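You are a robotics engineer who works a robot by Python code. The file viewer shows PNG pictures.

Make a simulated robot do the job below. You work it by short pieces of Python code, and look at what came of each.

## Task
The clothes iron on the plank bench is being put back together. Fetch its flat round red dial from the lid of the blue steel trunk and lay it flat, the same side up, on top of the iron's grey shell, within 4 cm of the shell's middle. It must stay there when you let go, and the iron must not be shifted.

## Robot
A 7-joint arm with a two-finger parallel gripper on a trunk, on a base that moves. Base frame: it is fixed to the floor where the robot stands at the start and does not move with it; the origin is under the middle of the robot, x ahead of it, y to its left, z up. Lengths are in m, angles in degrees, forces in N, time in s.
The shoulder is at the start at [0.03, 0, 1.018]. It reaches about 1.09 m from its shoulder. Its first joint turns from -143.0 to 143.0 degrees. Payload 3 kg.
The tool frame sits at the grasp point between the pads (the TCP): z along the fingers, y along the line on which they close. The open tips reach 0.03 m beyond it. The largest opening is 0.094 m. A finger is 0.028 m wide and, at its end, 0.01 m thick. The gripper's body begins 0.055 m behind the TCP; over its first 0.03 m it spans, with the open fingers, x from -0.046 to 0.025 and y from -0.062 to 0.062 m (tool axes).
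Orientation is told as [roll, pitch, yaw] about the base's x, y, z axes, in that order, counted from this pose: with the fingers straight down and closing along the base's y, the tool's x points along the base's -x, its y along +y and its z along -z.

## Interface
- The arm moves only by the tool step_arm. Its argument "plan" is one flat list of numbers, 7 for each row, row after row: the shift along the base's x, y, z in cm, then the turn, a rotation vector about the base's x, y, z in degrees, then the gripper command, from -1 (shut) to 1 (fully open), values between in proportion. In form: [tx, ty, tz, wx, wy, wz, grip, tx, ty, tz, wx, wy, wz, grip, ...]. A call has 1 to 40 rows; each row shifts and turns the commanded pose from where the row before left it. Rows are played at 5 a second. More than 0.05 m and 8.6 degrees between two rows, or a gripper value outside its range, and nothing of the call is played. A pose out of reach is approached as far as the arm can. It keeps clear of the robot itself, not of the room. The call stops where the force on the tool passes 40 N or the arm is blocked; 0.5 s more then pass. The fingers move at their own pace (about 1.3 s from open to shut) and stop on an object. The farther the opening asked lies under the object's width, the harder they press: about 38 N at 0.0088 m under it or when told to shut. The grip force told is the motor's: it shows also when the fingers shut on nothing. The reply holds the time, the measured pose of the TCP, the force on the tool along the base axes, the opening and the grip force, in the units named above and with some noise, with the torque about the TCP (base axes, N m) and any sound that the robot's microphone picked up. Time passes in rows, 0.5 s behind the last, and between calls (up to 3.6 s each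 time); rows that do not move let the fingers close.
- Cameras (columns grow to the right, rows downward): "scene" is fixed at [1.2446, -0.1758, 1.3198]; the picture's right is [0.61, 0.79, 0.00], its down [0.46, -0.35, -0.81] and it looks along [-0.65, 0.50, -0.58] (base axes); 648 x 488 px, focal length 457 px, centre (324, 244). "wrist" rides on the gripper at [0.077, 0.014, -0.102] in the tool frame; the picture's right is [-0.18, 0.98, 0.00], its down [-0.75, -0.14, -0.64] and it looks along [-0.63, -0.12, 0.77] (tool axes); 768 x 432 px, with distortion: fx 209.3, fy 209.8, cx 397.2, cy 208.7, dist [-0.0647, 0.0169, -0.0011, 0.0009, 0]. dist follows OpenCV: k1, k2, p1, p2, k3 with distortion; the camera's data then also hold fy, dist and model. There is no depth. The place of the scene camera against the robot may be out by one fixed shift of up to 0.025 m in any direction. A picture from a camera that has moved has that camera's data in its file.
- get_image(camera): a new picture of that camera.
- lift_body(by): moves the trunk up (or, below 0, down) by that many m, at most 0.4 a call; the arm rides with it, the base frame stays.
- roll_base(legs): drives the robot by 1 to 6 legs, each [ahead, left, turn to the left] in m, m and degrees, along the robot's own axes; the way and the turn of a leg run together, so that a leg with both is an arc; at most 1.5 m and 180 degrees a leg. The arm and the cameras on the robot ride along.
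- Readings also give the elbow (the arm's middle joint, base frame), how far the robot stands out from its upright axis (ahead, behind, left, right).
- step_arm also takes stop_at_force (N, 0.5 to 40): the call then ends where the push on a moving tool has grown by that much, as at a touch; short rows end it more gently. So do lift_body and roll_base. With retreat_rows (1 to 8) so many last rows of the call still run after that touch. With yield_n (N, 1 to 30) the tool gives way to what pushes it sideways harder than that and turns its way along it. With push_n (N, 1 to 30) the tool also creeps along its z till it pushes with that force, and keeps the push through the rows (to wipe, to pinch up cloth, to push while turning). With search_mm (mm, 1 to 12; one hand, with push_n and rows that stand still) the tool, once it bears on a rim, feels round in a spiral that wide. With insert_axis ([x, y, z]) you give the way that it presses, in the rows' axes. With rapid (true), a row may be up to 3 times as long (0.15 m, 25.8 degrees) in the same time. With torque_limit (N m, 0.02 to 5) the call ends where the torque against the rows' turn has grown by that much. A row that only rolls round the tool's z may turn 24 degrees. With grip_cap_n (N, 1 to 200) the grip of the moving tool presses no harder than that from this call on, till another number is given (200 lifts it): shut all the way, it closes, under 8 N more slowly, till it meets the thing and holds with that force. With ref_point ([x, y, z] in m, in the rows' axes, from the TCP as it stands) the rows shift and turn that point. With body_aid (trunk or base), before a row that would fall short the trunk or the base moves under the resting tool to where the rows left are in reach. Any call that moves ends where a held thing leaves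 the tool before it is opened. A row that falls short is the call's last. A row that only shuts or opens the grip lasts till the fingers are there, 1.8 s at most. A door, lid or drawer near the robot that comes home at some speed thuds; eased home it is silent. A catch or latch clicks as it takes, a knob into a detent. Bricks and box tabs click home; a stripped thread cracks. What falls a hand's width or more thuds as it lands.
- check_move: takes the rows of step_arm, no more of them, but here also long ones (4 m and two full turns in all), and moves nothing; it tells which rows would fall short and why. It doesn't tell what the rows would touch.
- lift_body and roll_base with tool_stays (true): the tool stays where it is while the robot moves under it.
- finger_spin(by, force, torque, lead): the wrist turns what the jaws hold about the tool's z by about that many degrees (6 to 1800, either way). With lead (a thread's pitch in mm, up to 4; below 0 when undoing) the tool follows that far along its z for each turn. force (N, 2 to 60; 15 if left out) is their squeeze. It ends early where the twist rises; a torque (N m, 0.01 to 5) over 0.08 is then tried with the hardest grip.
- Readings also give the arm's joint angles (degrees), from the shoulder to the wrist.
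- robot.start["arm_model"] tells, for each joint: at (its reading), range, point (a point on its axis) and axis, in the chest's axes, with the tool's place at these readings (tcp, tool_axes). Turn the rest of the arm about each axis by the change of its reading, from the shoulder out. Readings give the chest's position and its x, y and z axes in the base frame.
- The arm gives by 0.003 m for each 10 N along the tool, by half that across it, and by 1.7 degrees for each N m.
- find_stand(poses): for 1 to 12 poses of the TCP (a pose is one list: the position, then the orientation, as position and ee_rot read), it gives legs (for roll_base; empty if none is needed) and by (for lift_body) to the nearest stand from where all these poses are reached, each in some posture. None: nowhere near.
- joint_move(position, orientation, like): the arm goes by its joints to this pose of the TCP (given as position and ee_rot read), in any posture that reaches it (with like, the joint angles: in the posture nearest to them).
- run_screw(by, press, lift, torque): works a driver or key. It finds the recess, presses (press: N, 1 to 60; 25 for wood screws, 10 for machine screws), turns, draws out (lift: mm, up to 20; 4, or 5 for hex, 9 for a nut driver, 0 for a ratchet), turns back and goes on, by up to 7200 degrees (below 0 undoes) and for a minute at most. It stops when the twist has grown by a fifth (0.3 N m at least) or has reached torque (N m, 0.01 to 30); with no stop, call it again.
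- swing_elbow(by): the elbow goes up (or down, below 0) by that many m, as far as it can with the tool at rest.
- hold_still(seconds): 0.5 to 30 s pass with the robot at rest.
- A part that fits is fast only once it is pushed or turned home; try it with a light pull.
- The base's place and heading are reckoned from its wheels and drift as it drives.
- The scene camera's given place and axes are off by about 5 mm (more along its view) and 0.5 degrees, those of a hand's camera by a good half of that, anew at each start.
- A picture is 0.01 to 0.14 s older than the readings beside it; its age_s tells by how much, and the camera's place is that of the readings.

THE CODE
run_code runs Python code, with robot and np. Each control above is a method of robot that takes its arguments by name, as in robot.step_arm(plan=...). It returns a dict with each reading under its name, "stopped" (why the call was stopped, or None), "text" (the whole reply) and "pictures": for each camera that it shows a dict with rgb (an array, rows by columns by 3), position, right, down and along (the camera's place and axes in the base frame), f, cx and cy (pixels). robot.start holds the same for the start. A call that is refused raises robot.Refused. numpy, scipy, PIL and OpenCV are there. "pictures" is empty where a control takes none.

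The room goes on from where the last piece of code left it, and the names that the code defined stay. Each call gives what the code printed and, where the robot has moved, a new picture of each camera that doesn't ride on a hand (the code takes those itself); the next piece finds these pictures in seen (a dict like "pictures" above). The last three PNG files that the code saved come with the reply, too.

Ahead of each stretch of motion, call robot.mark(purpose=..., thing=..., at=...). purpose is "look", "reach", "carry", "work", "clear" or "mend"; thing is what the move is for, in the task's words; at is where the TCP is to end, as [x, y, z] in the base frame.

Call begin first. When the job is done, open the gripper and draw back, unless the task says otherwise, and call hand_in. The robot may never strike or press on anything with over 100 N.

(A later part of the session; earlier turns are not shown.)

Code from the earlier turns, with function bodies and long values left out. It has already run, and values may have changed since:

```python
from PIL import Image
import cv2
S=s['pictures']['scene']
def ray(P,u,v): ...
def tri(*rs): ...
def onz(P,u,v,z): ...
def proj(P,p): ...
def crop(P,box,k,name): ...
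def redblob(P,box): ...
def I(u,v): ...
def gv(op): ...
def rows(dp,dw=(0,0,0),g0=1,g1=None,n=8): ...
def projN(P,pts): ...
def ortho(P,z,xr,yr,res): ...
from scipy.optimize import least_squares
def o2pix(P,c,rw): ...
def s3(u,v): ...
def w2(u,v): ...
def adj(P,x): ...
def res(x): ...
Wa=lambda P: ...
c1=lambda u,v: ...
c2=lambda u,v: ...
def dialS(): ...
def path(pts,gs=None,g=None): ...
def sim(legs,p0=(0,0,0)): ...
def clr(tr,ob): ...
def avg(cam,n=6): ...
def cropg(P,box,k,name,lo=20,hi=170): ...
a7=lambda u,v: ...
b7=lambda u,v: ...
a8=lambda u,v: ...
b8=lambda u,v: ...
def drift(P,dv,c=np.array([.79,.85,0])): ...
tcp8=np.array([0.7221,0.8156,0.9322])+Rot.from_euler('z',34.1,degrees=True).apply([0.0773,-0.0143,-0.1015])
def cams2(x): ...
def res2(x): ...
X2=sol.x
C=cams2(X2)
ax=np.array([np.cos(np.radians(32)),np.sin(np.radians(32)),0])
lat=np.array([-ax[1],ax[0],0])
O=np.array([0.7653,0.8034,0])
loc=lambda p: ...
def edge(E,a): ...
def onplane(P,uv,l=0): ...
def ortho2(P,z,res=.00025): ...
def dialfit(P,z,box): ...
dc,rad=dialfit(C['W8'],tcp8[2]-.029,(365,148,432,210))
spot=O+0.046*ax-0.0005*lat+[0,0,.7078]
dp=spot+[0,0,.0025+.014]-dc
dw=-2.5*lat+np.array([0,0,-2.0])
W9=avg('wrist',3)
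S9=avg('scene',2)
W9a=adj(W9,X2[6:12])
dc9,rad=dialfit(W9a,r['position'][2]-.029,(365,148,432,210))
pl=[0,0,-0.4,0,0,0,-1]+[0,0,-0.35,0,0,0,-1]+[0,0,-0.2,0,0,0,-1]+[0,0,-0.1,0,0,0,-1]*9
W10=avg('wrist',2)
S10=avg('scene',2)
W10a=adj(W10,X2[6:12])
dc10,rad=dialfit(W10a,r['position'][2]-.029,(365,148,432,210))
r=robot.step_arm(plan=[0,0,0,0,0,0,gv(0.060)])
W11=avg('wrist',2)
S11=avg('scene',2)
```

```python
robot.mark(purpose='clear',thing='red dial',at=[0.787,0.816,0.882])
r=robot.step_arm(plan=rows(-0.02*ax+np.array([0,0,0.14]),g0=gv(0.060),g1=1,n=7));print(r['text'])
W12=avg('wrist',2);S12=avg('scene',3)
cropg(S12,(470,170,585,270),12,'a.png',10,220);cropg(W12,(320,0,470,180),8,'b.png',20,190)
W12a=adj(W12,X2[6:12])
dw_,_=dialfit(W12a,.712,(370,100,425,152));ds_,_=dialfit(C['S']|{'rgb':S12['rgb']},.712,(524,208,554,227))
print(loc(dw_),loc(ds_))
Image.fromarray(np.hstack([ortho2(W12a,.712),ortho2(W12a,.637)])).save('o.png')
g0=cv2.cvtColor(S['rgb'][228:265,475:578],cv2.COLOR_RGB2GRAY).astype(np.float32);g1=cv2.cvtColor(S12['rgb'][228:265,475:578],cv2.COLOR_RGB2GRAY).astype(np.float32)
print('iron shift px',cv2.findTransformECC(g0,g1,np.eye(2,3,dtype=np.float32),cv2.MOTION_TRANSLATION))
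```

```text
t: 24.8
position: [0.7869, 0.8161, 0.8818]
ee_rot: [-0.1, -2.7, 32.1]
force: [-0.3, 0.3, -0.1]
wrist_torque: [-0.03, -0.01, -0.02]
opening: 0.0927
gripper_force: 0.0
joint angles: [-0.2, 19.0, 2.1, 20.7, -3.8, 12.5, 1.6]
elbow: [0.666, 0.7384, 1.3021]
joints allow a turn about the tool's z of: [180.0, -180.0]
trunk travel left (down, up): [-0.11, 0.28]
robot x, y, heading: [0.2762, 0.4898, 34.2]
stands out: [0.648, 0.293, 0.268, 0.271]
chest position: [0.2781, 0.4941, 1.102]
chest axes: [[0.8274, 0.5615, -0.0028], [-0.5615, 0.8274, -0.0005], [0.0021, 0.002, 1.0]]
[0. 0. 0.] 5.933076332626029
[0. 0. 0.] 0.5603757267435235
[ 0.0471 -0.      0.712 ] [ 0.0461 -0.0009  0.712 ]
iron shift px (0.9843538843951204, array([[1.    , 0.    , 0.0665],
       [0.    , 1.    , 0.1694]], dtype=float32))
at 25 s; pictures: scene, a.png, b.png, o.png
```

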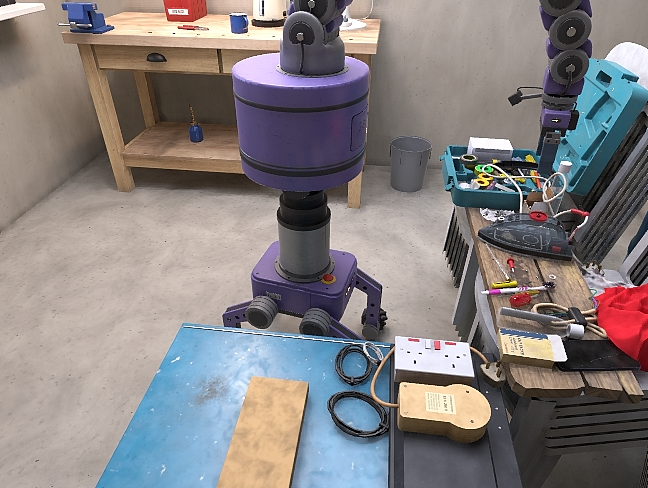

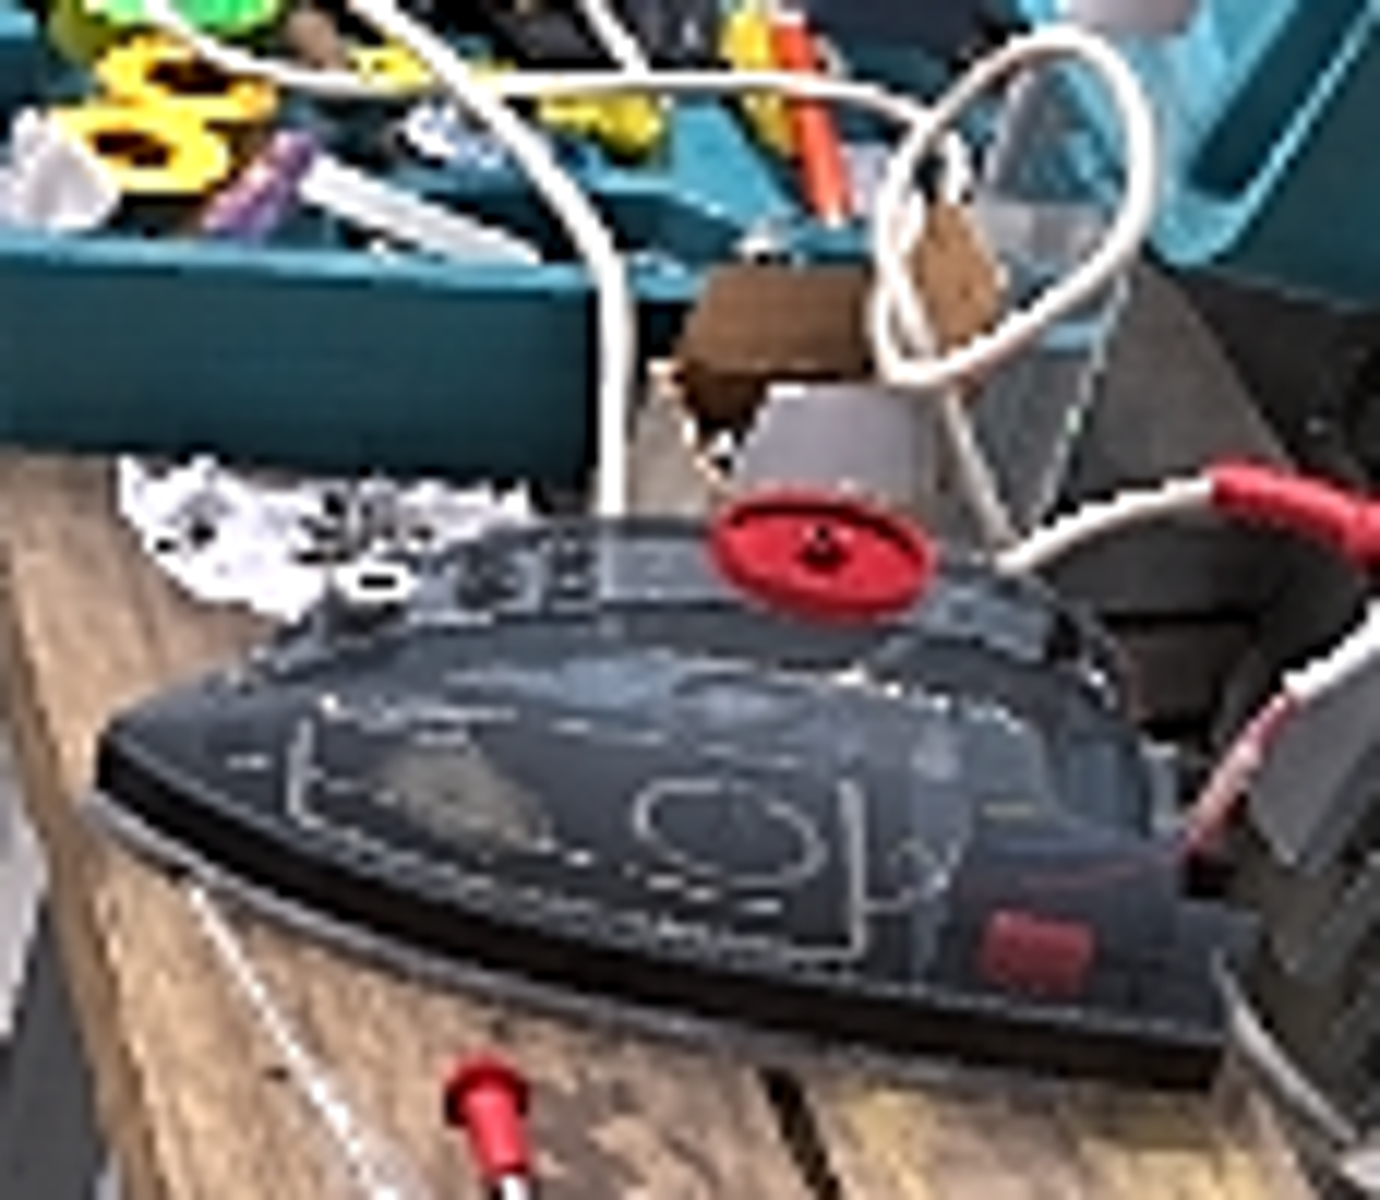

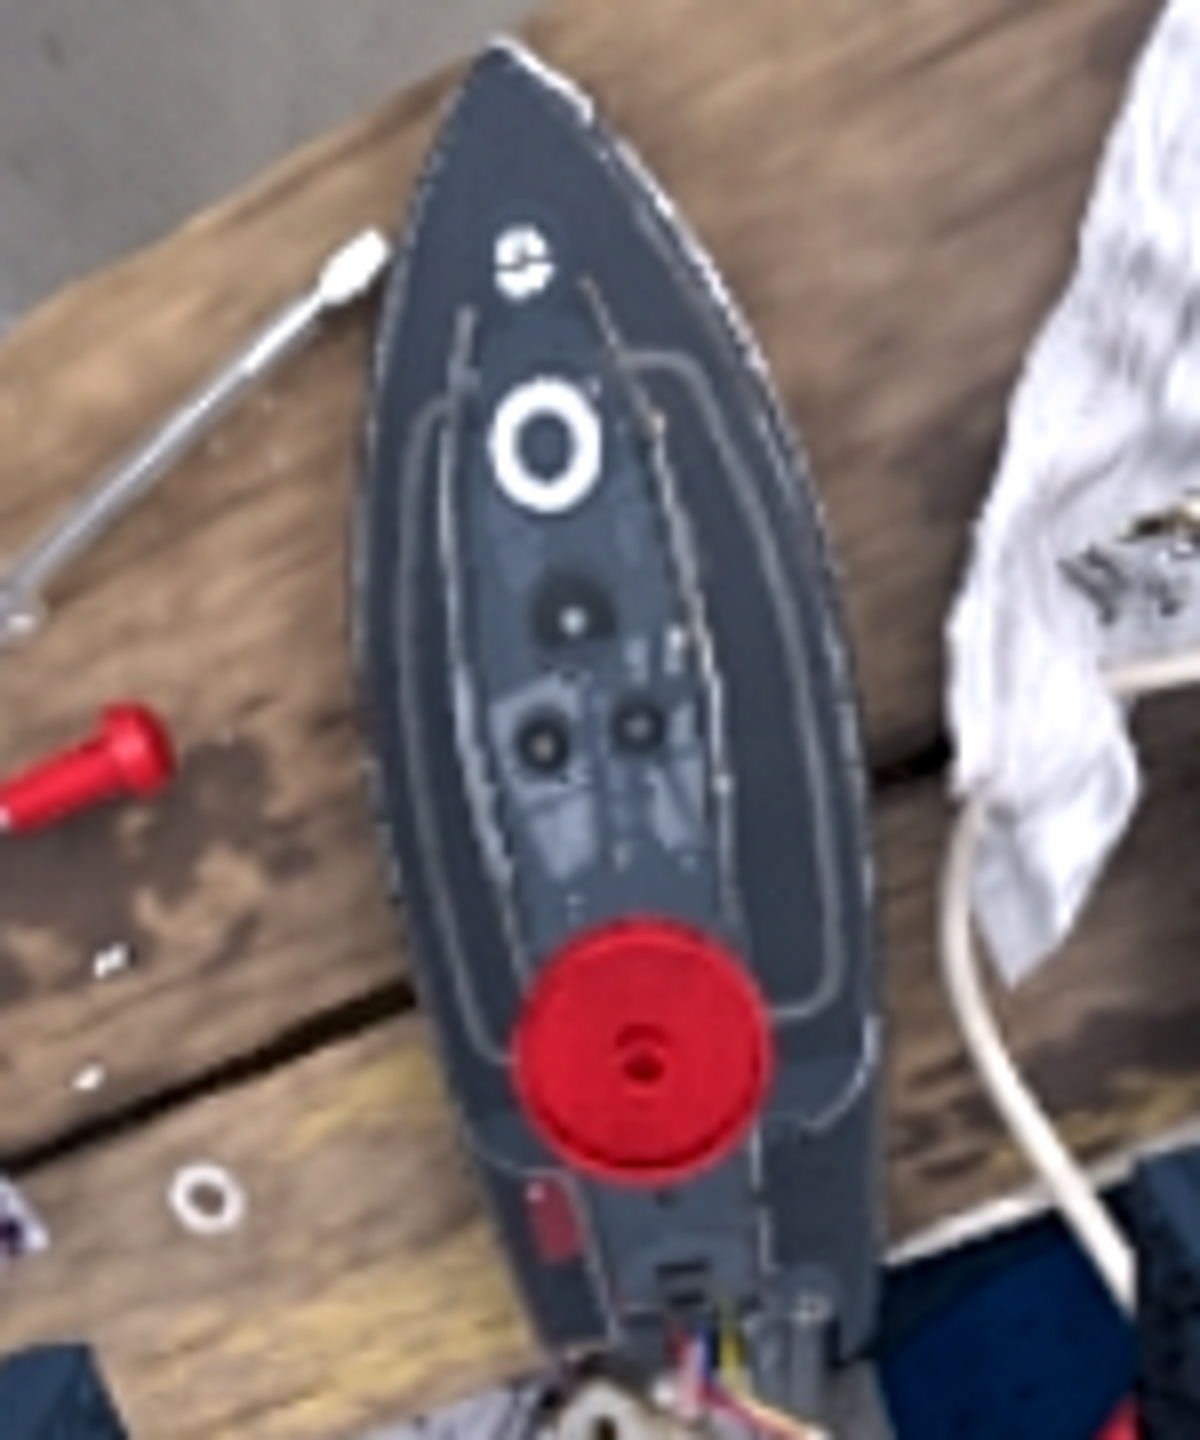

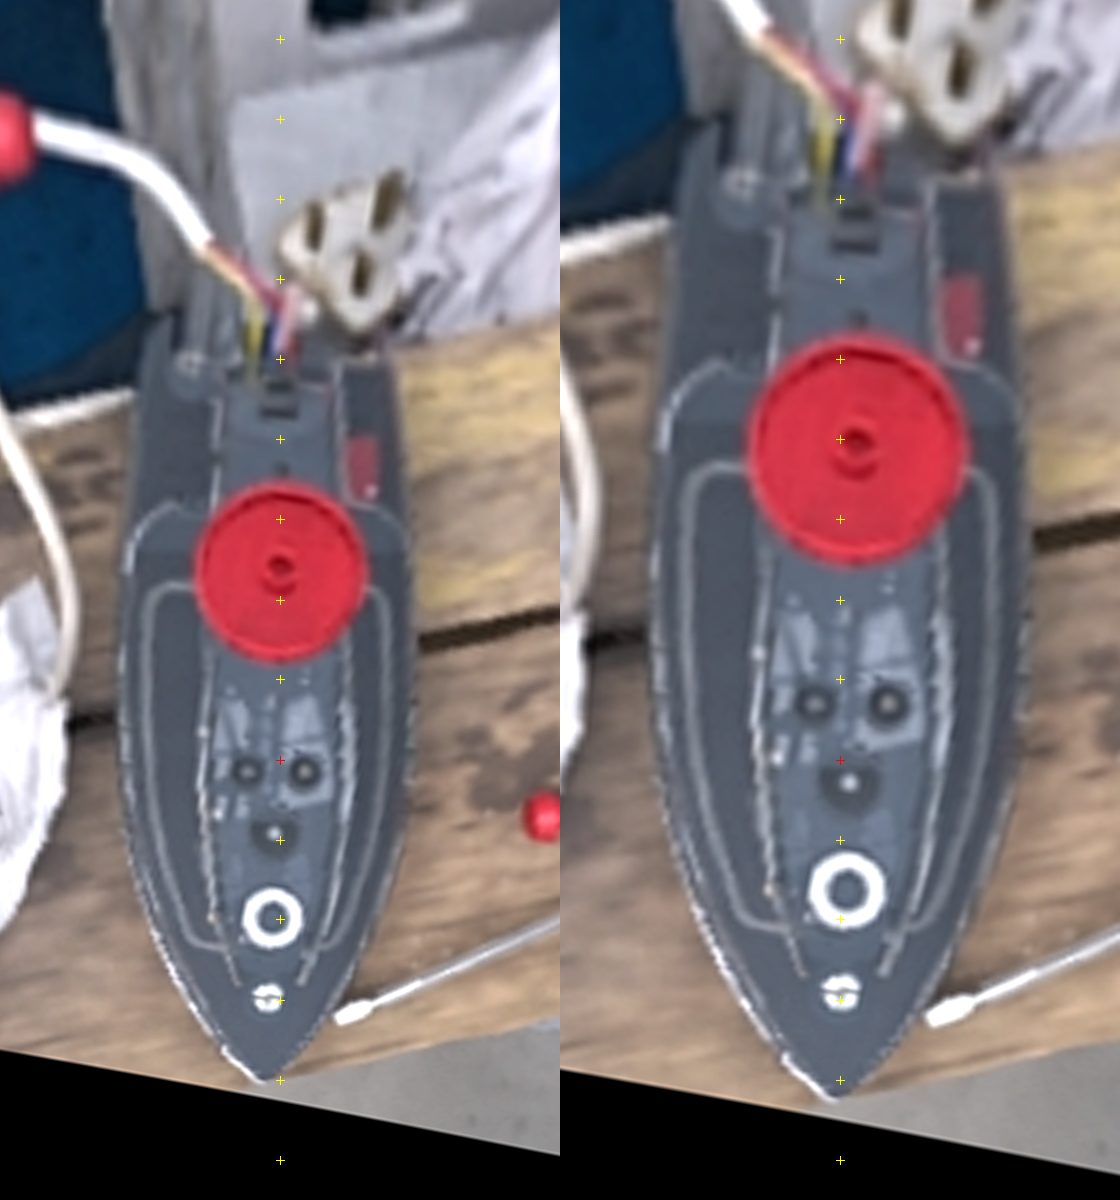

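Request:
hand_in()

```text
Handed in.
```

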